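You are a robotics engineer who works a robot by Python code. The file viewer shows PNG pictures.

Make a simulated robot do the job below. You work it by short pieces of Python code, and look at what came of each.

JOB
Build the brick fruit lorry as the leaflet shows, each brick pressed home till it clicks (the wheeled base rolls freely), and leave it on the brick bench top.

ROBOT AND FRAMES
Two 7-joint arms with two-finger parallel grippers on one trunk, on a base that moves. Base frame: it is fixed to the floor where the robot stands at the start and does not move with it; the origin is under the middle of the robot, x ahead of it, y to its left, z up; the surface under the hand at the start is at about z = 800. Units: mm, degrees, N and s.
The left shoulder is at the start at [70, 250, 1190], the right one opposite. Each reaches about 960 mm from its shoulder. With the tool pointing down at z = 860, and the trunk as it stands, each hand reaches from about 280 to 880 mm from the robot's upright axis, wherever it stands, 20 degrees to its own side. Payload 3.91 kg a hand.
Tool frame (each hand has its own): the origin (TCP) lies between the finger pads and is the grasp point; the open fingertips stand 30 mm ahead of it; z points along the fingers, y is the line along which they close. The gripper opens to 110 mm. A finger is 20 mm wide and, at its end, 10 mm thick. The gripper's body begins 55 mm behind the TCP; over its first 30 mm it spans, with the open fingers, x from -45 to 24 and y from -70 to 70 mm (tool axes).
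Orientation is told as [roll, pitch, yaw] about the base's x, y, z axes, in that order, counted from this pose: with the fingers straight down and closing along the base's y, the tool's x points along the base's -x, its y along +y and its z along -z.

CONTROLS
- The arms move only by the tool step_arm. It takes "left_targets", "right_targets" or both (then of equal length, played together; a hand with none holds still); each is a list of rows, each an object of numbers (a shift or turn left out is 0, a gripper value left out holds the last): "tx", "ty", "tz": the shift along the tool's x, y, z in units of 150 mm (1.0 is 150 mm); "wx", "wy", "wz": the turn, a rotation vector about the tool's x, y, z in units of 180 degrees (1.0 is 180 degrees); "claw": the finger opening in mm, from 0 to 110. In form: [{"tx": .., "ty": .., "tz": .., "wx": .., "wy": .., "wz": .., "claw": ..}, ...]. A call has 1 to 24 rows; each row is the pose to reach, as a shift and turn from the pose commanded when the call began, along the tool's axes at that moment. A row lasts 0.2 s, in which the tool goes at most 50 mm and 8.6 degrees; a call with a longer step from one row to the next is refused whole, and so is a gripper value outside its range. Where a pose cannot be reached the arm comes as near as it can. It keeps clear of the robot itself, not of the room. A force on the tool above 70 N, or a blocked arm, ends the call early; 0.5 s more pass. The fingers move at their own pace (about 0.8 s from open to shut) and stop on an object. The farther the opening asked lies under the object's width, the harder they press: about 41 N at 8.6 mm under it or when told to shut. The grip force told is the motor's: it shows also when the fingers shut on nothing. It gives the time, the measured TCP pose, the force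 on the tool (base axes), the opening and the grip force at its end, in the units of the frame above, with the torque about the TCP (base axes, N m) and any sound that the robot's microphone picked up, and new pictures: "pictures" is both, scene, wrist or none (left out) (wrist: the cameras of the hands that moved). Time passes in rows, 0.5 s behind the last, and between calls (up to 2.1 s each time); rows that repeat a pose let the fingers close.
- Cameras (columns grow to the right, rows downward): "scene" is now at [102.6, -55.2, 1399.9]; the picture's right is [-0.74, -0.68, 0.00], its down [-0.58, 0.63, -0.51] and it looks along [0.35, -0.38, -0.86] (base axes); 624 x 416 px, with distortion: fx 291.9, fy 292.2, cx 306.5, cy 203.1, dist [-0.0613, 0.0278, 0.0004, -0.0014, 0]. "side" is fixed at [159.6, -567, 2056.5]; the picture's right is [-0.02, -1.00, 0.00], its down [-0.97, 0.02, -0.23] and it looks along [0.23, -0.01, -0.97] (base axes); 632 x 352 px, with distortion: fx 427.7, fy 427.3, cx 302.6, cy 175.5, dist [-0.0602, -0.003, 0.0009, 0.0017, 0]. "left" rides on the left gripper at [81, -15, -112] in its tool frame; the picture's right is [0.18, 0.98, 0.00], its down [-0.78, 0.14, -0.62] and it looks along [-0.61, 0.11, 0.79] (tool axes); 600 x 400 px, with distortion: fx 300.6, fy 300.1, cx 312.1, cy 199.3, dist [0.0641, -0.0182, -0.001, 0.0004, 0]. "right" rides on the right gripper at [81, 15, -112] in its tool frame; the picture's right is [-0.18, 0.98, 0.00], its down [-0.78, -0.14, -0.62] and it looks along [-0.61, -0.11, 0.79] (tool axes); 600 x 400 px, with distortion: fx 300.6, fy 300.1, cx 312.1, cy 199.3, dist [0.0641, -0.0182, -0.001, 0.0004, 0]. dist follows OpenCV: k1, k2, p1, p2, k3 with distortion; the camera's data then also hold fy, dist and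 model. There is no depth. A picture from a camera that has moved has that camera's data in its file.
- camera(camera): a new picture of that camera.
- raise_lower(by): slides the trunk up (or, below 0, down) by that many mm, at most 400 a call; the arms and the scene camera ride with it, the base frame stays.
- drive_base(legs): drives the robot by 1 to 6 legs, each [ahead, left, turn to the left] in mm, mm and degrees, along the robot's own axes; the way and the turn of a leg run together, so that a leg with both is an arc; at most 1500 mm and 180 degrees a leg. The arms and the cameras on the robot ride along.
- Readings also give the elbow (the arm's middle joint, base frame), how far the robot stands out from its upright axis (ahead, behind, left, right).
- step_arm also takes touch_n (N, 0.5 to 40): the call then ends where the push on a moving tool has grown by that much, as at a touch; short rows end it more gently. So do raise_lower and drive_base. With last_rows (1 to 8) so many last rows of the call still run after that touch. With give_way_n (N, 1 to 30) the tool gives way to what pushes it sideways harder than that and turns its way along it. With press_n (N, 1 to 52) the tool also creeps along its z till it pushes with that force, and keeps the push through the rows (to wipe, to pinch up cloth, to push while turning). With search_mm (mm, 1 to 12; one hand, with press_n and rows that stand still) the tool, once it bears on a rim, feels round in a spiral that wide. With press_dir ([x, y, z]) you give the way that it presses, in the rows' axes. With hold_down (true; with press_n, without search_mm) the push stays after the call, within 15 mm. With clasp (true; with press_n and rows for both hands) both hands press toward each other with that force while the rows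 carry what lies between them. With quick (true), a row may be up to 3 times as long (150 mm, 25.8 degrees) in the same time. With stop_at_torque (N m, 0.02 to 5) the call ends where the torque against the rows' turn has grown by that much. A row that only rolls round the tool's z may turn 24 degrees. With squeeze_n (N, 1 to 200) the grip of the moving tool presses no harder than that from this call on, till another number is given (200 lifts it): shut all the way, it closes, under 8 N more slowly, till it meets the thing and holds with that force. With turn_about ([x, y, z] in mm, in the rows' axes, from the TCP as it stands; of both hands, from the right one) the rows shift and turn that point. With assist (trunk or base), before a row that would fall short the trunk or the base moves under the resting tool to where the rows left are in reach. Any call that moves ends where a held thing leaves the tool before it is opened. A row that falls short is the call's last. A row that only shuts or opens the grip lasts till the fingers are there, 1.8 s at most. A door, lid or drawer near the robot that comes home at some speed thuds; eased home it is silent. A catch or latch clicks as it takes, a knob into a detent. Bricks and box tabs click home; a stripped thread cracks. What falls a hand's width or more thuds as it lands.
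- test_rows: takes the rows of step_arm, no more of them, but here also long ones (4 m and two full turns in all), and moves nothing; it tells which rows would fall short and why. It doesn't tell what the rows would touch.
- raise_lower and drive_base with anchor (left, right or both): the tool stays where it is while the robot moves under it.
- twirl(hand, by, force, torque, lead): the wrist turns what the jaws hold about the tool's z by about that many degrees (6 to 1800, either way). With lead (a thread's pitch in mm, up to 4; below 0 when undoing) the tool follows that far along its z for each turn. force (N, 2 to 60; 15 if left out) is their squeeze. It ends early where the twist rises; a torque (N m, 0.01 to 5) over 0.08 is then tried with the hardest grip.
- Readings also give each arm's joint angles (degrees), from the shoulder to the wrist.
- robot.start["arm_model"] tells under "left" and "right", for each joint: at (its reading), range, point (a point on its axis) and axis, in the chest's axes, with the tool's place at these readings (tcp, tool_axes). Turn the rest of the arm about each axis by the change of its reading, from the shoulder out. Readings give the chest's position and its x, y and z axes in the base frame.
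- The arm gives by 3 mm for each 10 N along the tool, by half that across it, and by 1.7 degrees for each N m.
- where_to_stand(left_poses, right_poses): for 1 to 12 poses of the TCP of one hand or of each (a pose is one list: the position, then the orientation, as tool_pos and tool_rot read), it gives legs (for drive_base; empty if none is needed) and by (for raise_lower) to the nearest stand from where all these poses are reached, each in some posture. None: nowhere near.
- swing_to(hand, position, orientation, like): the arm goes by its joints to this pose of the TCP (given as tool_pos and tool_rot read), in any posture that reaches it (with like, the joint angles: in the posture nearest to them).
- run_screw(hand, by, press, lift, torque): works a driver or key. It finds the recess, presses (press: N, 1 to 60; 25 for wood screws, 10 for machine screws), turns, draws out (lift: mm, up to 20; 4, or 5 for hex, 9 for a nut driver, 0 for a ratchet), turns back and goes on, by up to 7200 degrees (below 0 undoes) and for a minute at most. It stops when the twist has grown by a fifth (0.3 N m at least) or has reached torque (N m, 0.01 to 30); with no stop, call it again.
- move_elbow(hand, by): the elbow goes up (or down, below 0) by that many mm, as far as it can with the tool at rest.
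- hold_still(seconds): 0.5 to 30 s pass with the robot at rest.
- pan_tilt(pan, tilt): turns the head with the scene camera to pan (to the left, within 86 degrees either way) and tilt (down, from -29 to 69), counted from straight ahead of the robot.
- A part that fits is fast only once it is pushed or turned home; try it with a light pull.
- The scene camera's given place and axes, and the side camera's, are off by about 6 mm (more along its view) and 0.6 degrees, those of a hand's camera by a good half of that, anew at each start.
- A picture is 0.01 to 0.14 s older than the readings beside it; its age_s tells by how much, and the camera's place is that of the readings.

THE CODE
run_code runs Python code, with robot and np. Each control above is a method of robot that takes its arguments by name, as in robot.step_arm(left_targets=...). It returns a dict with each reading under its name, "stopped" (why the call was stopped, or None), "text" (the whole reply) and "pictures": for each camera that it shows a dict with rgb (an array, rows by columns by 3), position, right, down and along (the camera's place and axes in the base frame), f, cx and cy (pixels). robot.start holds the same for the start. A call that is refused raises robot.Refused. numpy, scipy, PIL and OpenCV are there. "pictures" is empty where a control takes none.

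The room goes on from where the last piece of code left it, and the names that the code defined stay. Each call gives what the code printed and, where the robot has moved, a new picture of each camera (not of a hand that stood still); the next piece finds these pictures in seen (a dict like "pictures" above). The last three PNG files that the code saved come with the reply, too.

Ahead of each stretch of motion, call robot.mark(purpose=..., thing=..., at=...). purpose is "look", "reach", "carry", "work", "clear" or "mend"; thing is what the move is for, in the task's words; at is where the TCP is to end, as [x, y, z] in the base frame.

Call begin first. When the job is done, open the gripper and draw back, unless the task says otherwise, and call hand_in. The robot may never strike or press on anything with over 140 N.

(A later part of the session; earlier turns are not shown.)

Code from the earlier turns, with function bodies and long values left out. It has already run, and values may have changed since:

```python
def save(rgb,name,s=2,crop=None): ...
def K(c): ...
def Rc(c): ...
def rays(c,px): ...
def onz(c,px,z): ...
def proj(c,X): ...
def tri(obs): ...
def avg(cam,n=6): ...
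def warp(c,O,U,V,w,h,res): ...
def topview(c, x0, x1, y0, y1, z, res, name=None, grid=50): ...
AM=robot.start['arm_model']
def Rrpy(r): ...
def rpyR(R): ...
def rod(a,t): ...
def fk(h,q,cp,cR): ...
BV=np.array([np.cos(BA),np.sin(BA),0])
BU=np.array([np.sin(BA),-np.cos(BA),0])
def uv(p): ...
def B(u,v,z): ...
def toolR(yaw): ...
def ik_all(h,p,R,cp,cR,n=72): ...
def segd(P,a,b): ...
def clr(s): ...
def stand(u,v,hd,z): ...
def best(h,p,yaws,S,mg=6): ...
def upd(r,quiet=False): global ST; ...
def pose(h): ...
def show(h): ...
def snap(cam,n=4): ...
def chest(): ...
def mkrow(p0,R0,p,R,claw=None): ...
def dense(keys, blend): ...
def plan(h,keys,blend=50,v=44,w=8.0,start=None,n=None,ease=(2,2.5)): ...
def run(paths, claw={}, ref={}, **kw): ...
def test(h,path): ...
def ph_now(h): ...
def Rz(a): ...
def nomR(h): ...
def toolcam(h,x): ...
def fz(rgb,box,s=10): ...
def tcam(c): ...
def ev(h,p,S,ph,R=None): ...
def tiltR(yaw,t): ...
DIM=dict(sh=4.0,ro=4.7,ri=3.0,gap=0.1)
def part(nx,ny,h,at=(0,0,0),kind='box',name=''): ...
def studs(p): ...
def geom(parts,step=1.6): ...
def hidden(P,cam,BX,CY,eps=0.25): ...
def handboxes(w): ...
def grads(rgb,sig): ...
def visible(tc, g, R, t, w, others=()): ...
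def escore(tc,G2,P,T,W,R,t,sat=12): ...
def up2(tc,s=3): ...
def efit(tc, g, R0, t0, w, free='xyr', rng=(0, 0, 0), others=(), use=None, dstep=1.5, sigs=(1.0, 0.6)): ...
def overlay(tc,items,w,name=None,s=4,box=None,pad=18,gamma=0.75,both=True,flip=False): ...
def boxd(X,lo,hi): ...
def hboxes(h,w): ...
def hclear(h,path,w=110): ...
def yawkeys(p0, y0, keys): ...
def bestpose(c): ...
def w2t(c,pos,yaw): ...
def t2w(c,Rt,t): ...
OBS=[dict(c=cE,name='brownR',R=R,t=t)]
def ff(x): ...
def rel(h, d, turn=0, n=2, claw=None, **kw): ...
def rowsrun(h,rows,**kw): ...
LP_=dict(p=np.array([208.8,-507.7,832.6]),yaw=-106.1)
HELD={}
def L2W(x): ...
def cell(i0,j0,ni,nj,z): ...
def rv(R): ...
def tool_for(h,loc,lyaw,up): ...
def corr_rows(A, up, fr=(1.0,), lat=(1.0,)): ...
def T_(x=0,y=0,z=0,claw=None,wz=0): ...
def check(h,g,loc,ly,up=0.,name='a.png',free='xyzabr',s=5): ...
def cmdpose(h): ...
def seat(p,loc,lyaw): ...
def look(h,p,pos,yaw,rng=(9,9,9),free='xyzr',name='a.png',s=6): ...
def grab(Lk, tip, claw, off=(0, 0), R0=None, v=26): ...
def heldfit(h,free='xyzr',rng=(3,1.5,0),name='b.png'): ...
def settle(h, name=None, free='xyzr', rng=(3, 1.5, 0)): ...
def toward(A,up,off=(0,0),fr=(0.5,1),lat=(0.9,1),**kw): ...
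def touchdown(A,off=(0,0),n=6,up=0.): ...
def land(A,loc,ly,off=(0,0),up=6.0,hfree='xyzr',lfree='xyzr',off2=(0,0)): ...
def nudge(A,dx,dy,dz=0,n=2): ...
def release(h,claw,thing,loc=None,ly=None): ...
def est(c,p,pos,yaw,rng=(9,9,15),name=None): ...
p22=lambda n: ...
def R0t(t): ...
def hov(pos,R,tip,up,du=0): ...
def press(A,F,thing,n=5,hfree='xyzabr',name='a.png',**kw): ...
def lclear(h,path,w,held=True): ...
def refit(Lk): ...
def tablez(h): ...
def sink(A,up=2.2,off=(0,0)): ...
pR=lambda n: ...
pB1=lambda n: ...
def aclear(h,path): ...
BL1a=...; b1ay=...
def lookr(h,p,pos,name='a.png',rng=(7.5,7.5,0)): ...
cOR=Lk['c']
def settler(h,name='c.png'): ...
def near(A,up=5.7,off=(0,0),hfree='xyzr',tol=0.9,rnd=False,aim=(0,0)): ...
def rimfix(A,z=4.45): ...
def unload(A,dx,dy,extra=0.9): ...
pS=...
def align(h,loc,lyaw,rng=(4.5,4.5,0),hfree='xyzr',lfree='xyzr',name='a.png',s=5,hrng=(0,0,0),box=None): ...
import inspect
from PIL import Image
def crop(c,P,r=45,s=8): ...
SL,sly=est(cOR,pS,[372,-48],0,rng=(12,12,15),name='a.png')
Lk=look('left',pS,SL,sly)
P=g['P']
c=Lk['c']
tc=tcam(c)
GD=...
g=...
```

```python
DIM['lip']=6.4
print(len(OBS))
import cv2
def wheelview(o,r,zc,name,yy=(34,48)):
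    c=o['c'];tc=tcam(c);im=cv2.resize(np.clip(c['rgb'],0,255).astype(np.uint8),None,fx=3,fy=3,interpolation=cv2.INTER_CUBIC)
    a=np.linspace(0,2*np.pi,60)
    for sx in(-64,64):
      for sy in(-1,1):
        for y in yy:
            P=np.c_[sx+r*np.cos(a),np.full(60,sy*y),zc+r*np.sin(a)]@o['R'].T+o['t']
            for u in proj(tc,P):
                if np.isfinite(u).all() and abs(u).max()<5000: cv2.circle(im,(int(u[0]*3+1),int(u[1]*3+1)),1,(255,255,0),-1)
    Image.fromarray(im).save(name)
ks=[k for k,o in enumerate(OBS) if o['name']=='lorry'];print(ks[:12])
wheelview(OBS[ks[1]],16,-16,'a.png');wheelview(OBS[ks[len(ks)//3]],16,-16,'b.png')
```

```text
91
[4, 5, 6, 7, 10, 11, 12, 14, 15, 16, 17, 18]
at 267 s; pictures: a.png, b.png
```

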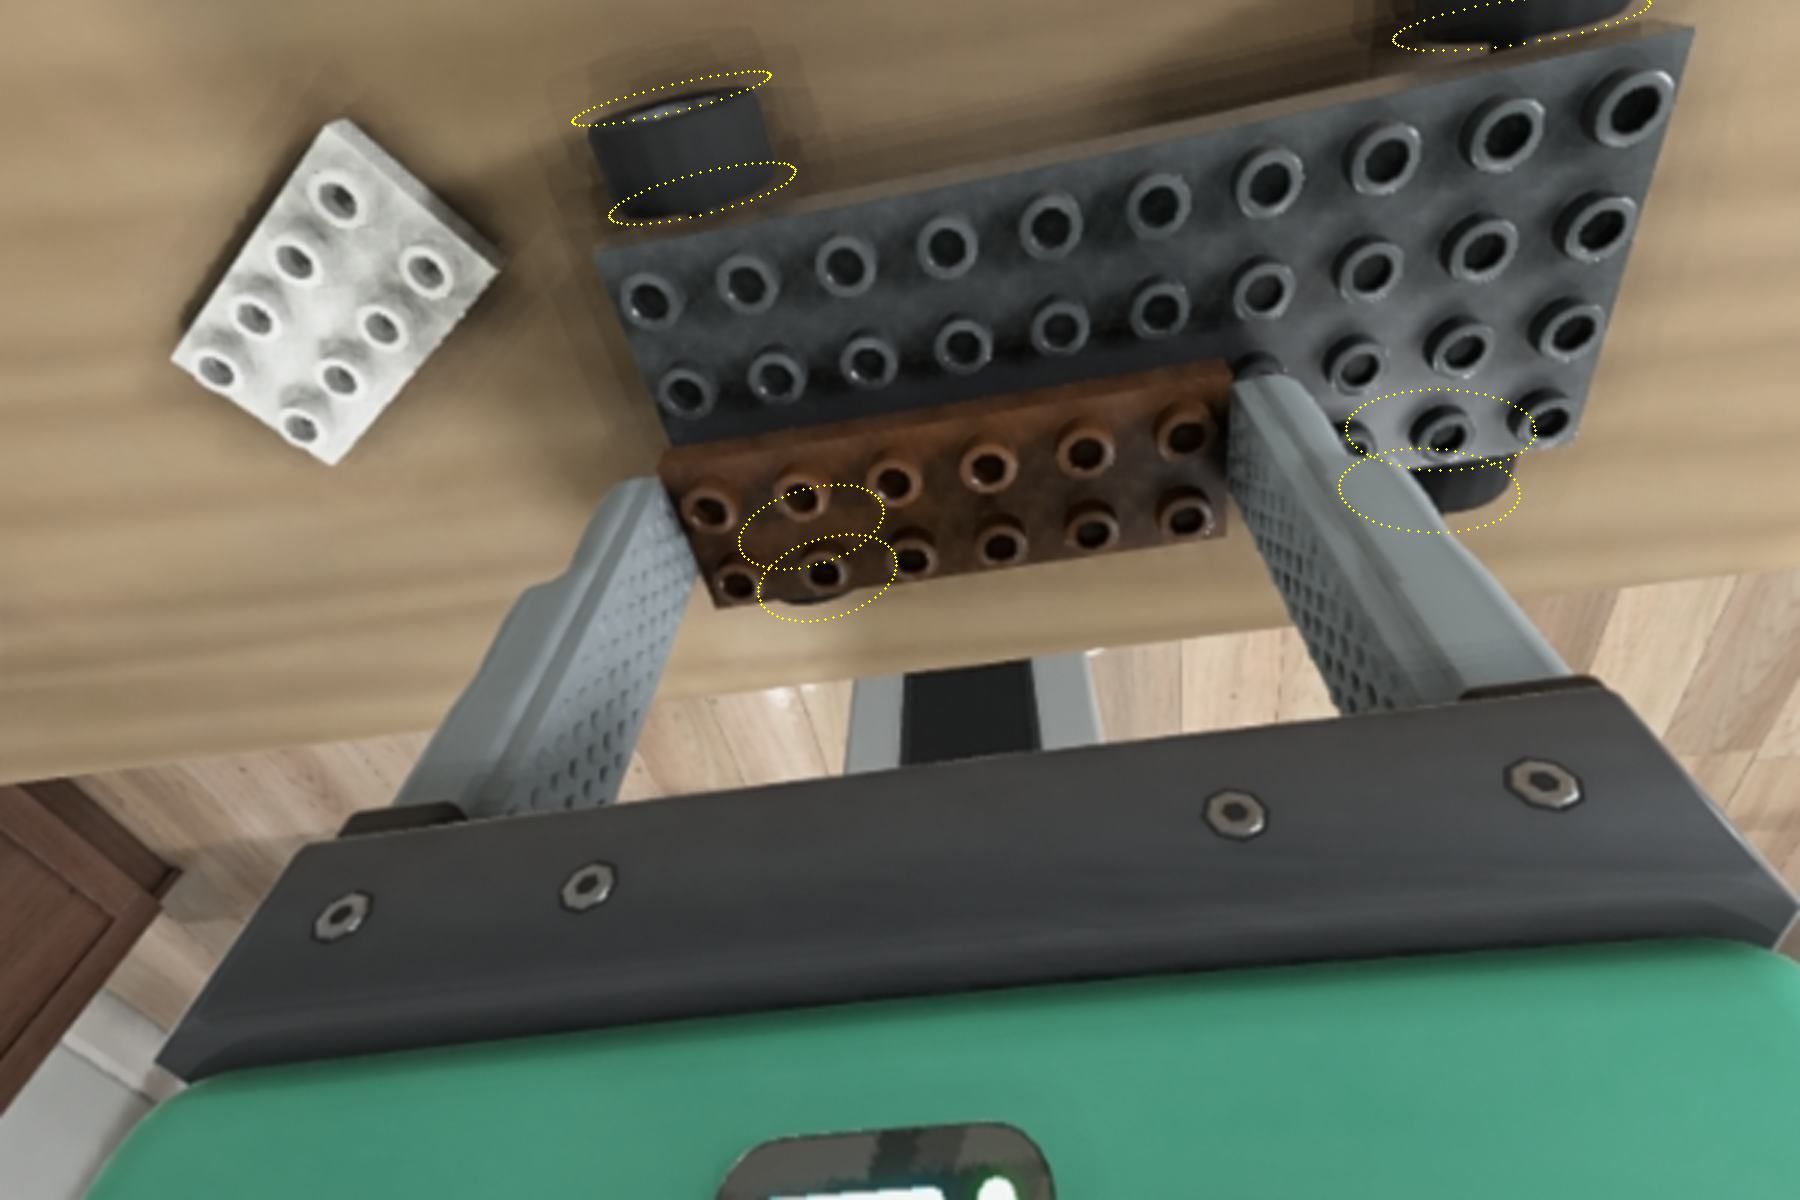

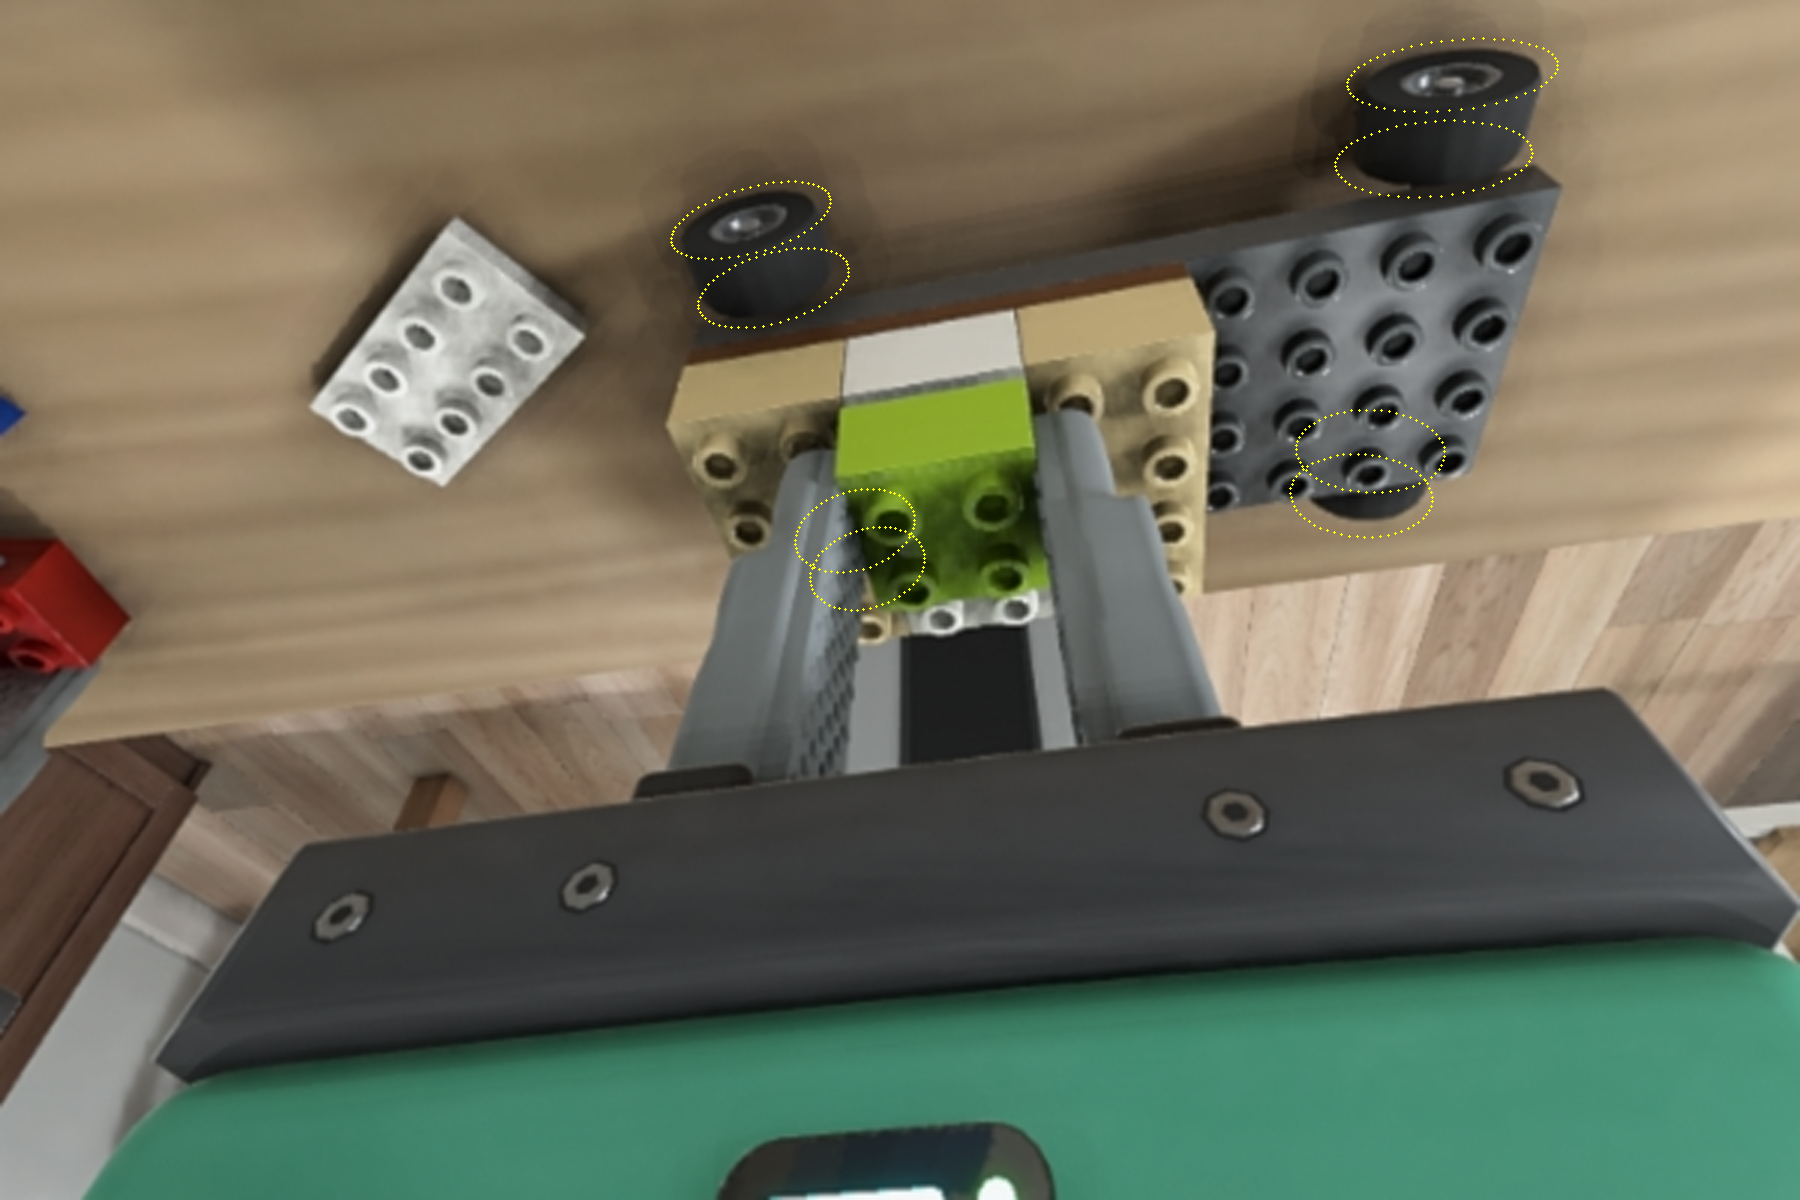

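```python
Lk['g']=geom([pS]);refit(Lk)
r=grab(Lk,5.5,50,off=(-1.5,0))
settle('left',name='a.png')
H=HELD['left'];print('fingertip in brick frame',(H['R'].T@(np.array([0,0,30.])-H['t'])).round(2))
```

```text
refit [-0.77 -2.07 81.22] [374.1 -43.3 800.7] -0.28
leaflet 59 at 3 / 4 wall 403
left [372.0, -45.9, 835.4] [0.0, 0.2, -0.3] F [-0.1, -0.2, 0.7] T [-0.02, 0.0, 0.02] w 62.4 g 40.9 t 269.5
held [-1.600e+00 -3.000e-02  3.536e+01] moved [-0.1  -0.03 -0.14] [ 0.06 -0.18 -0.01] 1.61 305
fingertip in brick frame [-1.59  0.02  5.37]
at 270 s; pictures: scene, left, side, a.png
```

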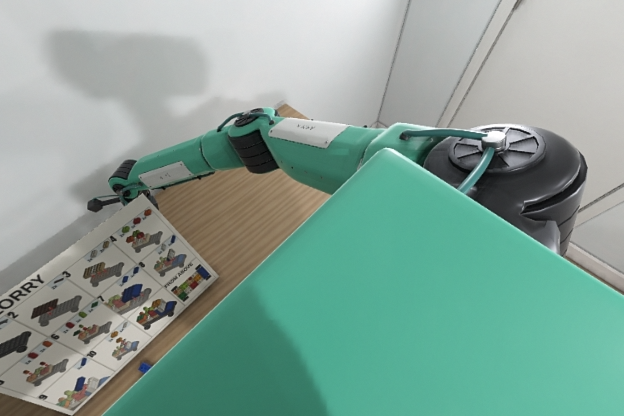

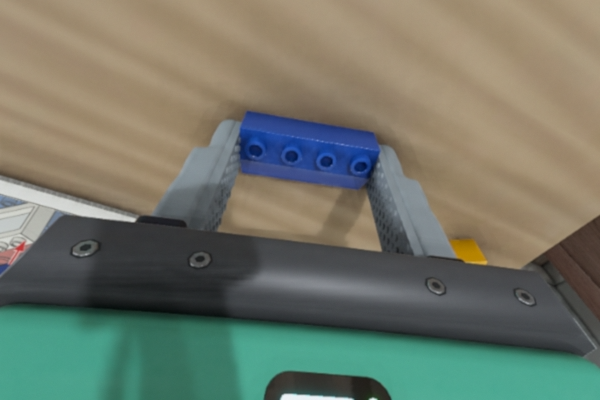

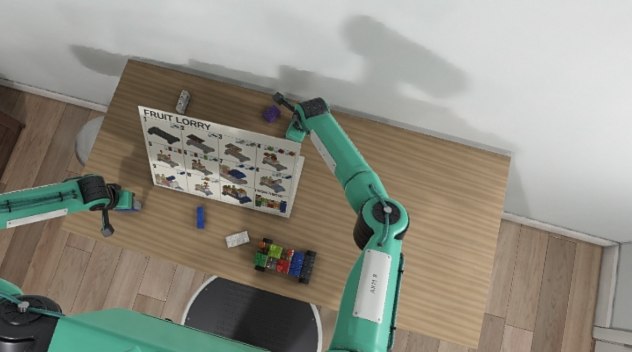

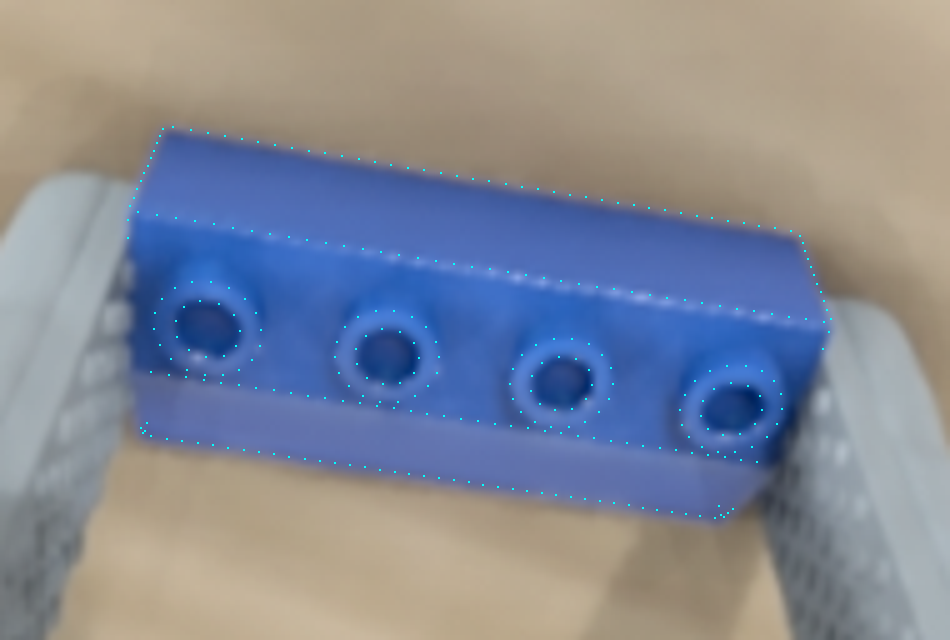

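```python
h='left';loc=cell(8,0,2,4,0);ly=0
p0,R0=pose(h)
Pt,Rt=tool_for(h,loc+[6,0,0],ly,13)
keys=[(p0+[0,0,50]-5*BV,R0),(B(120,340,935),toolR(-45)),(B(330,336,957),toolR(-95)),(np.r_[Pt[:2],953]-25*BU,Rt),(np.r_[Pt[:2],925],Rt),(Pt,Rt)]
path=plan(h,keys,blend=30,ease=(2,4.5))
print(len(path));hclear(h,path,64);lclear(h,path,62)
print([tuple(int(x) for x in uv(p).round())+(int(p[2]),) for p,R in path])
```

```text
21
leaflet 68 at 0 / 21 wall 406
lorry clearance hand 10.5 brick 6.1 at 59 / 61
[(-59, 368, 851), (-49, 364, 884), (-22, 360, 895), (10, 355, 904), (43, 351, 913), (75, 346, 922), (107, 342, 930), (140, 340, 936), (173, 339, 940), (207, 338, 944), (241, 338, 947), (274, 337, 951), (308, 336, 954), (345, 336, 956), (389, 337, 955), (433, 337, 954), (477, 337, 950), (502, 338, 927), (507, 338, 902), (507, 338, 886), (507, 338, 880)]
at 270 s; pictures: none, as the robot has not moved
```

```python
robot.mark(purpose='carry',thing='blue slope 2x4',at=tool_for(h,loc,ly,0)[0].round().tolist())
r=run({h:path})
A=align(h,loc,ly,rng=(6,6,0))
```

```text
["left joints allow a turn about the tool's z of: [200.0, -180.0]"]
left [184.4, -582.8, 878.2] [0.2, 0.1, -107.1] F [0.8, -1.0, -0.8] w 62.4 g 41.3 q [49.2, -2.7, -100.1, 94.1, 48.4, -87.0, 11.0] el [341.8, -249.8, 1103.8] chest [-67.6, -349.5, 1367.1] t 274.7
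held [-1.58  0.   35.22] moved [ 0.02  0.03 -0.14] [-0.   -0.    0.04] 1.82 304
lorry [ 205.  -514.3  832. ] -106.78 shift(l) [-1.4  0.8 -0.6] 1.87 565
brick off target (lorry axes) [ 9.24 -0.05 10.8 ] yaw -0.44
at 275 s; pictures: scene, left, side, a.png
```

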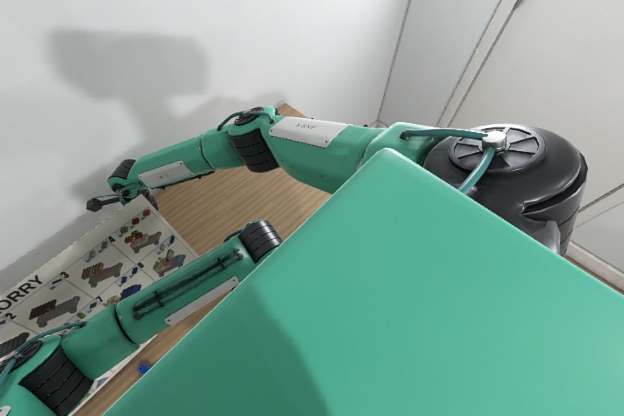

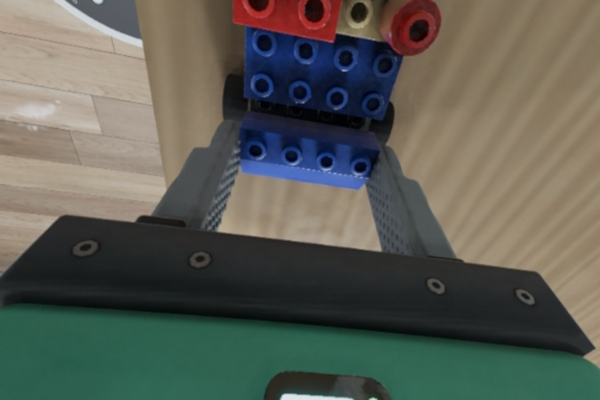

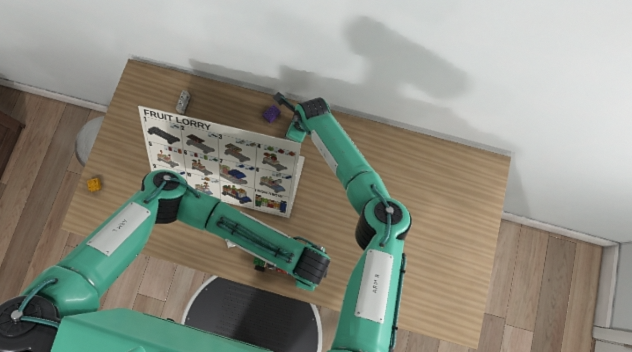

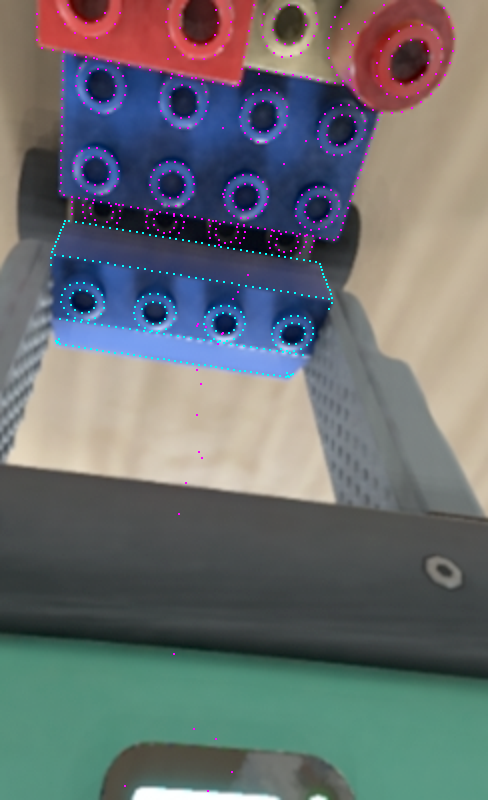

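```python
r=toward(A,5.9,(0.6,0),fr=(0.3,0.7,1),lat=(0.5,0.9,1))
A=align(h,loc,ly,rng=(0,0,0),name=None)
if np.abs(A['e'][:2]).max()<1.2 and abs(A['ey'])<1:
    r=sink(A,2.5,off=(-0.4,0))
    A=align(h,loc,ly,rng=(0,0,0),box=(200,0,440,220))
```

```text
left [187.5, -573.9, 875.8] [0.1, 0.0, -106.6] F [-0.6, 0.9, 0.3] T [0.0, 0.0, -0.01] w 62.4 g 40.5 t 275.5
held [-1.47  0.04 35.14] moved [ 0.12  0.04 -0.08] [-0.   -0.    0.05] 1.86 251
lorry [ 205.1 -513.5  832.7] -106.92 shift(l) [-0.8 -0.1  0.1] 1.96 522
brick off target (lorry axes) [-0.05  0.46  7.58] yaw 0.26
left [187.1, -573.1, 871.3] [0.1, 0.0, -106.7] F [0.5, -0.1, 1.8] T [-0.04, 0.0, 0.02] w 62.4 g 40.6 t 276.5
held [-1.730e+00  3.000e-02  3.556e+01] moved [-0.26 -0.    0.42] [-0.   -0.    0.07] 1.92 246
lorry [ 205.8 -512.6  832.8] -107.14 shift(l) [-1.   0.4  0.2] 2.02 513
brick off target (lorry axes) [0.48 0.14 2.96] yaw 0.36
at 277 s; pictures: scene, left, side, a.png
```

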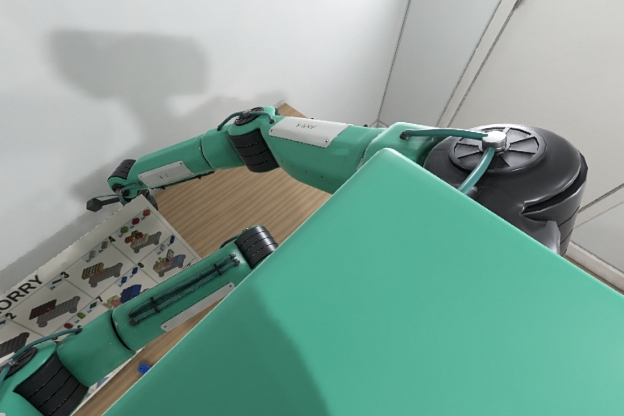

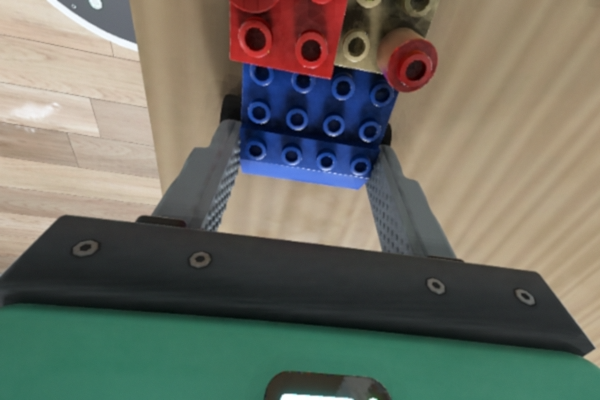

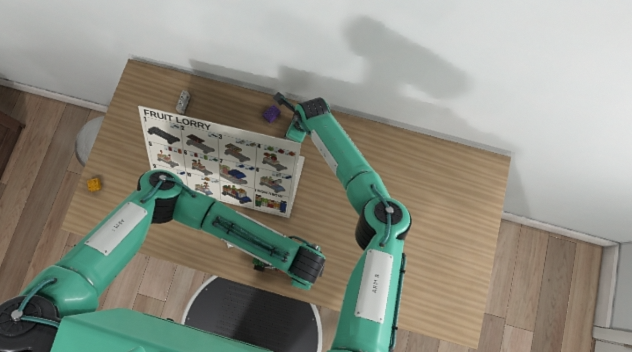

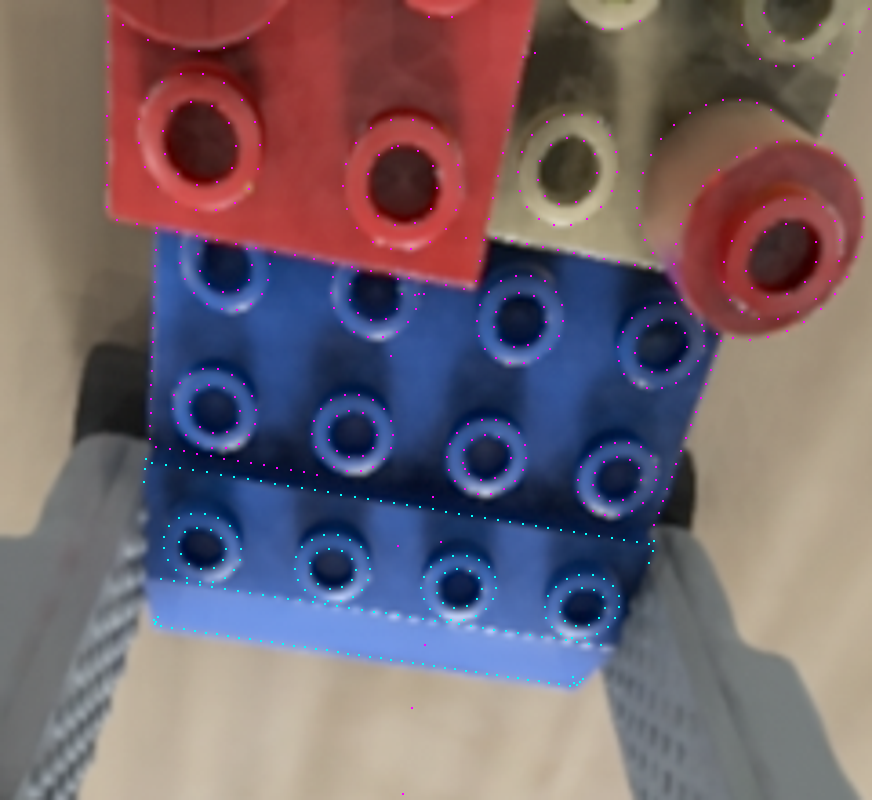

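```python
A=press(A,38,'blue slope 2x4',n=6,name=None);print(A['click'])
```

```text
['heard: click']
left [186.0, -574.6, 867.9] [0.2, -0.2, -106.8] F [1.1, -0.9, 39.1] T [0.16, 0.04, -0.03] w 62.4 g 41.1 t 278.1
held [-1.6  -0.2  34.96] moved [ 0.13 -0.23 -0.6 ] [ 0.43 -0.45  0.18] 1.93 203
lorry [ 205.  -513.8  832.8] -107.14 shift(l) [ 1.4 -0.4  0.2] 1.92 568
brick off target (lorry axes) [ 0.5  -0.03 -0.53] yaw 0.23
True
at 278 s; pictures: scene, left, side
```

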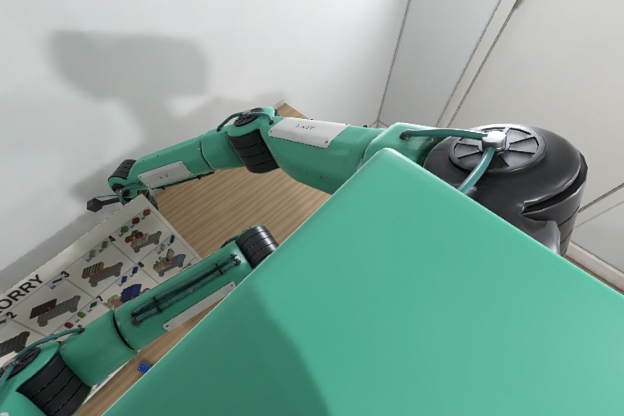

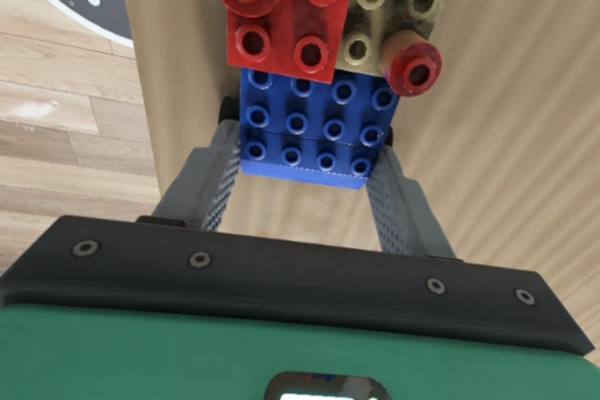

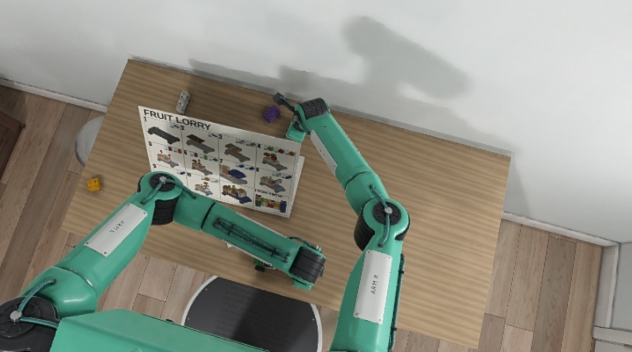

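```python
print(np.array(AM['left']['range']))
p0,R0=pose('left')
for t in (8,12):
    Rg=tiltR(b1ay,t);Ph=hov(BL1a,Rg,7,45)
    hclear('left',[(Ph,Rg),(Ph-[0,0,45],Rg)],80)
    Ps=L2W(cell(6,0,1,4,19.2)) if False else LP_['p']+Rz(LP_['yaw'])@(cell(6,0,1,4,19.2)+[9,0,36])
    test('left',[(p0+[0,0,70],R0),(Ps,tiltR(-107,t)),(Ph,Rg),(Ph-[0,0,45],Rg)])
    print(ev('left',Ps,chest(),90,tiltR(-107,t)),ev('left',Ps,chest(),120,tiltR(-107,t)),ph_now('left'))
```

```text
[[ -66.  170.]
 [ -23.  147.]
 [-147.  147.]
 [   2.  144.]
 [-164.  164.]
 [-115.  115.]
 [-172.  172.]]
leaflet 7 at 1 / 2 wall 357
every row is in reach
(200, 16) (197, 17) (np.float64(117.0), 197)
leaflet 7 at 1 / 2 wall 354
every row is in reach
(202, 14) (198, 14) (np.float64(117.0), 197)
at 278 s; pictures: scene, side
```

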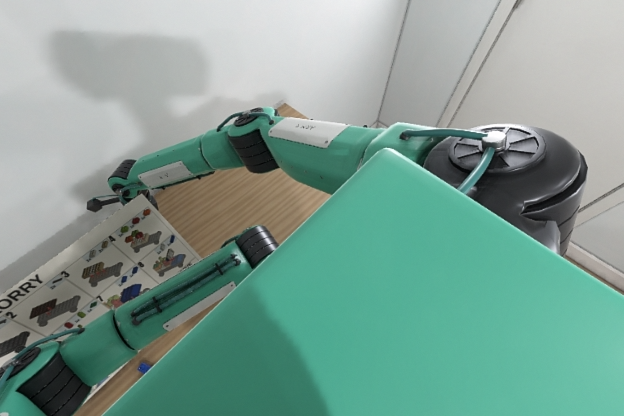

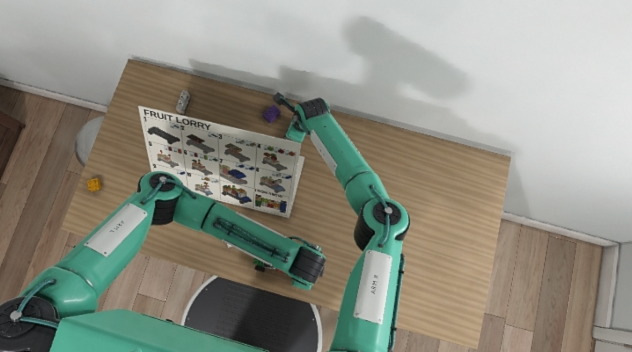

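```python
release('left',75,'blue slope 2x4',loc,ly)
p0,R0=pose('left')
Rg=tiltR(b1ay,10);Ph=hov(BL1a,Rg,7,42)
keys=[(p0+[0,0,85],R0),(B(340,360,958),tiltR(-98,5)),(Ph+[0,0,25]+30*BU-8*BV,Rg),(Ph,Rg)]
path=plan('left',keys,blend=40,ease=(2,3))
print(len(path));hclear('left',path,76);lclear('left',path,75,held=False)
robot.mark(purpose='reach',thing='blue 1x4 brick',at=Ph.round().tolist())
r=run({'left':path})
Lk=look('left',pB1('blue1a'),BL1a,b1ay)
```

```text
left [184.7, -571.8, 865.8] [0.1, 0.3, -106.9] F [-0.1, 0.2, -0.4] T [-0.01, 0.0, 0.02] w 75.0 g 0.1 t 278.9
12
leaflet 29 at 11 / 12 wall 356
lorry clearance hand 3.3 brick 99.0 at 0 / 34
["left joints allow a turn about the tool's z of: [200.0, -240.0]"]
left [336.5, -273.5, 879.3] [-0.2, 10.0, -87.3] F [1.0, -0.5, 0.2] w 75.0 g 0.1 q [51.1, 42.3, -96.0, 116.4, 50.5, -85.8, 10.0] el [367.9, 47.3, 1170.8] chest [-67.7, -348.4, 1367.0] t 282.3
brick in tool [-7.62 -2.53 79.22] world [ 333.8 -266.1  799.3] -87.53 score 1.85 273
at 282 s; pictures: scene, left, side, a.png
```

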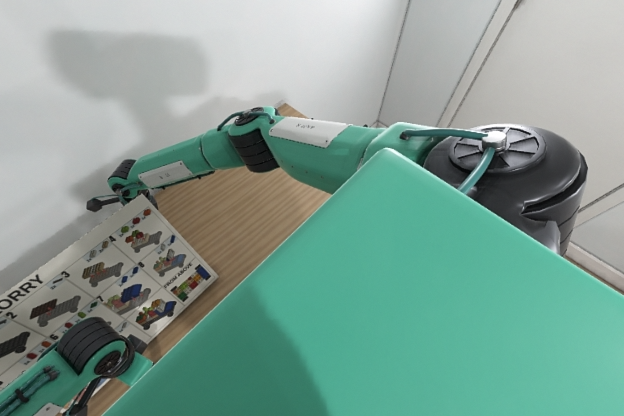

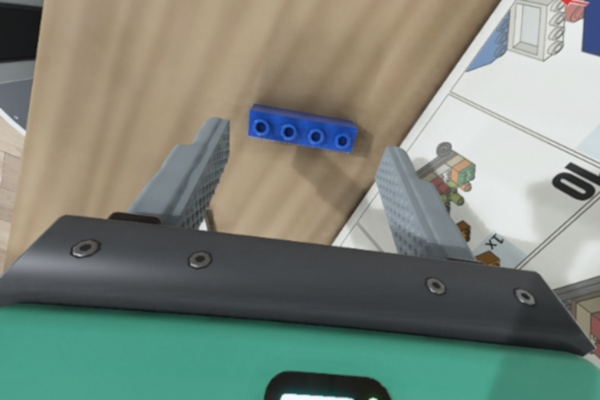

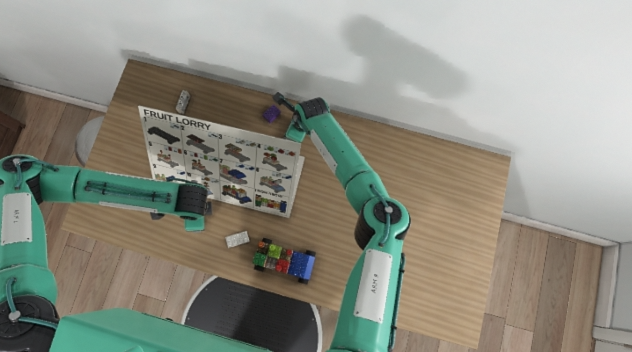

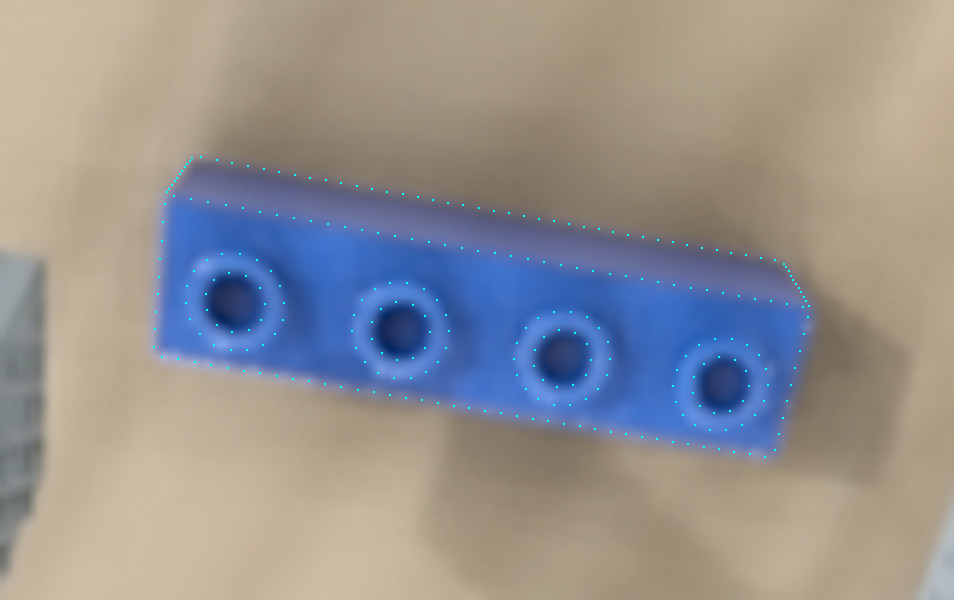

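```python
c=Lk['c'];refit(Lk)
for px in [(333,244),(376,182),(446,84),(500,2)]:
    P=onz(c,np.array([px],float),803);print(np.round(uv(np.ravel(P)),1))
print(uv(Lk['pw']))
```

```text
refit [-7.02 -2.57 77.9 ] [ 333.8 -265.8  800.7] -87.61
[232.9 457.5]
[170.1 456.6]
[ 94.5 456.3]
[ 48.7 453.8]
[162.78252943 394.40294268]
at 282 s; pictures: none, as the robot has not moved
```

```python
r=grab(Lk,7,50,off=(3.5,0),R0=R0t(10))
settle('left',name='a.png')
H=HELD['left'];print('fingertip in brick frame',(H['R'].T@(np.array([0,0,30.])-H['t'])).round(2))
```

```text
leaflet 8 at 3 / 4 wall 354
left [333.8, -275.6, 835.7] [0.3, 9.8, -87.6] F [-0.4, -0.2, 0.6] T [-0.01, 0.0, -0.02] w 62.4 g 40.3 t 283.9
held [ 1.57 -0.16 36.41] moved [-0.66 -0.16 -1.09] [ 0.33  0.19 -0.02] 1.86 246
fingertip in brick frame [2.64 0.12 6.05]
at 284 s; pictures: scene, left, side, a.png
```

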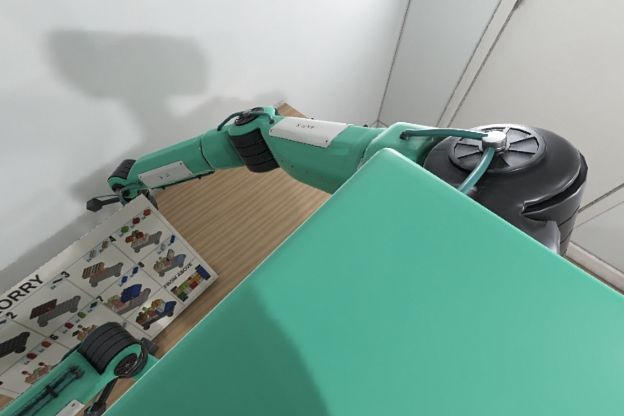

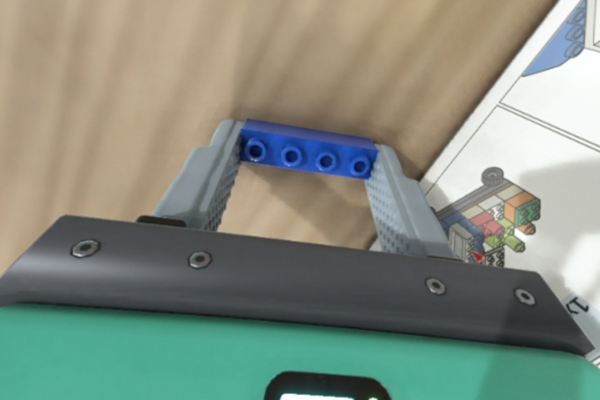

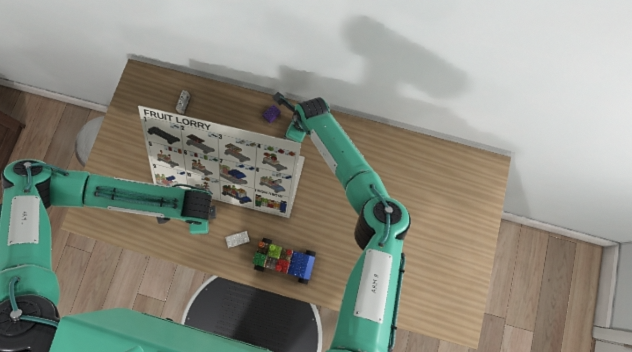

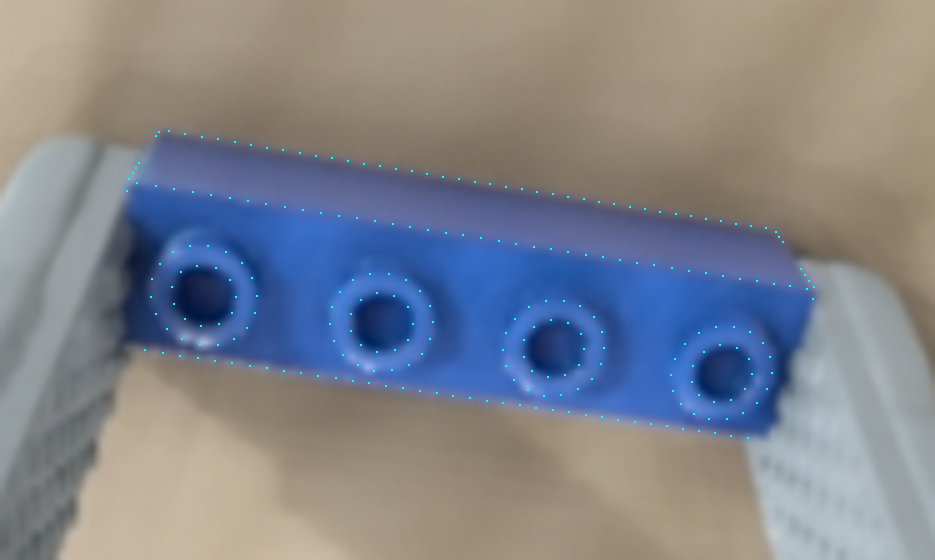

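```python
h='left';loc=cell(6,0,1,4,19.2);ly=0
p0,R0=pose(h)
Pt,Rt=tool_for(h,loc+[7,0,0],ly,14)
keys=[(p0+[0,0,45]-8*BV,R0),(B(290,355,953),tiltR(-100,10)),(np.r_[Pt[:2],955]-22*BU,Rt),(np.r_[Pt[:2],930],Rt),(Pt,Rt)]
path=plan(h,keys,blend=25,ease=(2,4.5))
print(len(path));hclear(h,path,64);lclear(h,path,62)
print([tuple(int(x) for x in uv(p).round())+(int(p[2]),) for p,R in path])
```

```text
12
leaflet 22 at 0 / 12 wall 359
lorry clearance hand 7.9 brick 6.8 at 29 / 34
[(172, 394, 852), (184, 386, 886), (220, 375, 910), (257, 365, 932), (296, 355, 951), (340, 350, 953), (385, 346, 954), (429, 341, 954), (462, 339, 944), (475, 339, 923), (476, 339, 907), (476, 339, 901)]
at 284 s; pictures: none, as the robot has not moved
```

```python
keys=[(p0+[0,0,45]-8*BV,R0),(B(290,355,956),tiltR(-100,10)),(np.r_[Pt[:2],960]-15*BU,Rt),(np.r_[Pt[:2],930],Rt),(Pt,Rt)]
path=plan(h,keys,blend=22,ease=(2,4.5))
robot.mark(purpose='carry',thing='blue 1x4 brick',at=tool_for(h,loc,ly,0)[0].round().tolist())
r=run({h:path})
A=align(h,loc,ly,rng=(6,6,0),box=(180,0,460,240))
```

```text
["left joints allow a turn about the tool's z of: [200.0, -180.0]"]
left [193.8, -550.5, 903.5] [0.1, 10.1, -106.9] F [-0.3, -0.1, -0.7] w 62.4 g 41.3 q [53.7, -3.2, -102.1, 96.6, 55.0, -95.8, 14.6] el [356.6, -259.0, 1128.1] chest [-68.1, -349.9, 1367.9] t 287.4
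held [ 1.71 -0.07 35.89] moved [ 0.14  0.08 -0.52] [ 0.01  0.   -0.03] 1.84 247
lorry [ 205.4 -512.3  832.6] -107.13 shift(l) [-1.6 -0.   0. ] 1.8 1141
brick off target (lorry axes) [ 7.86 -0.17 15.58] yaw 0.3
at 287 s; pictures: scene, left, side, a.png
```

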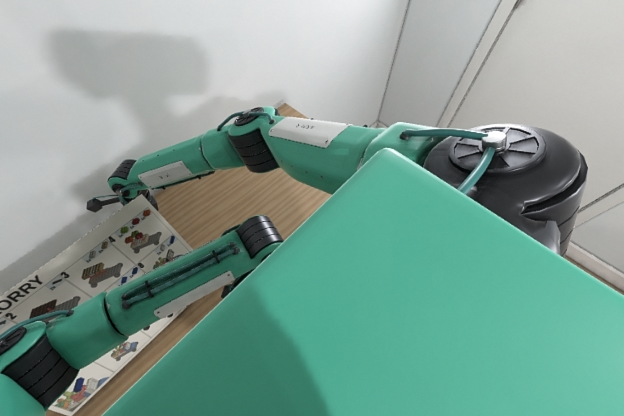

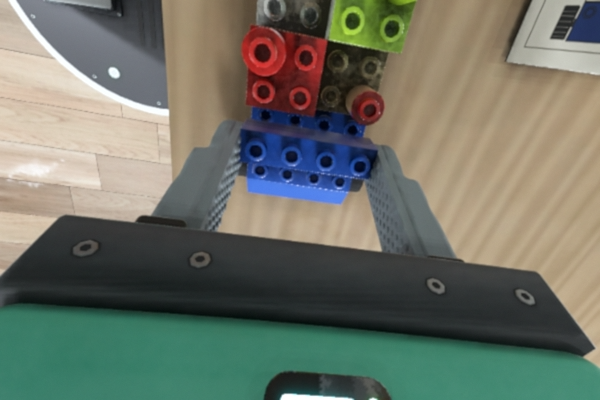

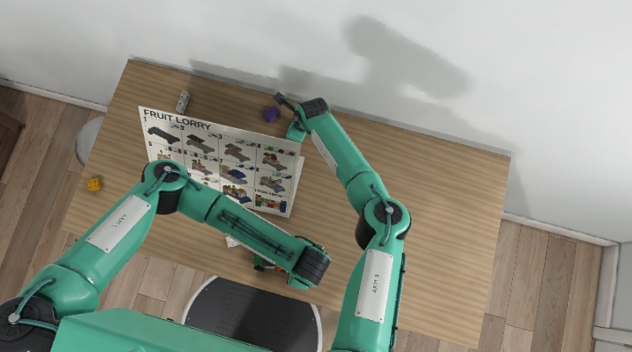

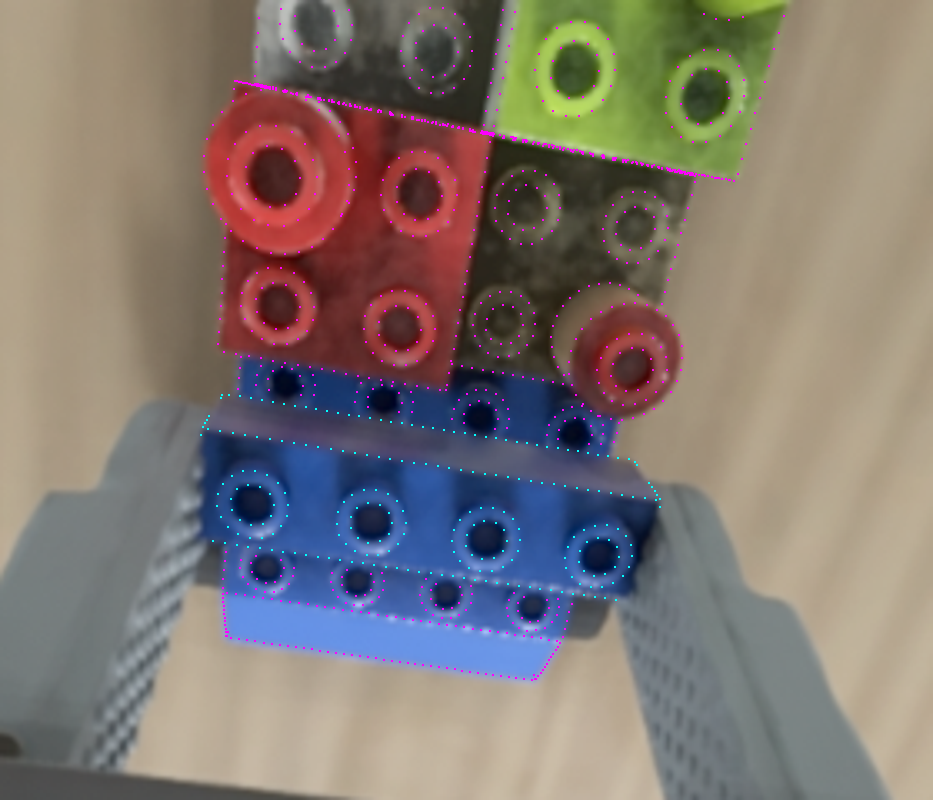

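```python
r=toward(A,6.0,(0.7,0),fr=(0.3,0.7,1),lat=(0.5,0.9,1))
A=align(h,loc,ly,rng=(0,0,0),name=None)
if np.abs(A['e'][:2]).max()<1.4 and abs(A['ey'])<1:
    r=sink(A,2.5,off=(-0.3,0))
    A=align(h,loc,ly,rng=(0,0,0),box=(200,0,440,220))
```

```text
left [198.0, -544.3, 892.8] [0.1, 9.9, -107.5] F [0.8, -0.2, 0.5] T [0.0, 0.03, 0.03] w 62.4 g 40.8 t 288.3
held [ 1.84 -0.12 35.75] moved [ 0.13 -0.05 -0.14] [-0.03 -0.    0.15] 1.99 174
lorry [ 206.4 -512.2  833.1] -107.17 shift(l) [-0.3  0.9  0.5] 1.82 1076
brick off target (lorry axes) [0.24 1.06 5.31] yaw -0.39
left [197.2, -543.1, 891.4] [0.2, 10.0, -107.3] F [0.0, -0.4, 3.2] T [0.02, -0.02, 0.05] w 62.4 g 40.8 t 289.2
held [ 2.02 -0.11 35.47] moved [ 0.18  0.02 -0.28] [-0.02 -0.    0.13] 2.03 170
lorry [ 206.6 -511.4  832.8] -107.05 shift(l) [-0.9 -0.   0.2] 1.84 1087
brick off target (lorry axes) [0.23 0.05 3.59] yaw -0.32
at 289 s; pictures: scene, left, side, a.png
```

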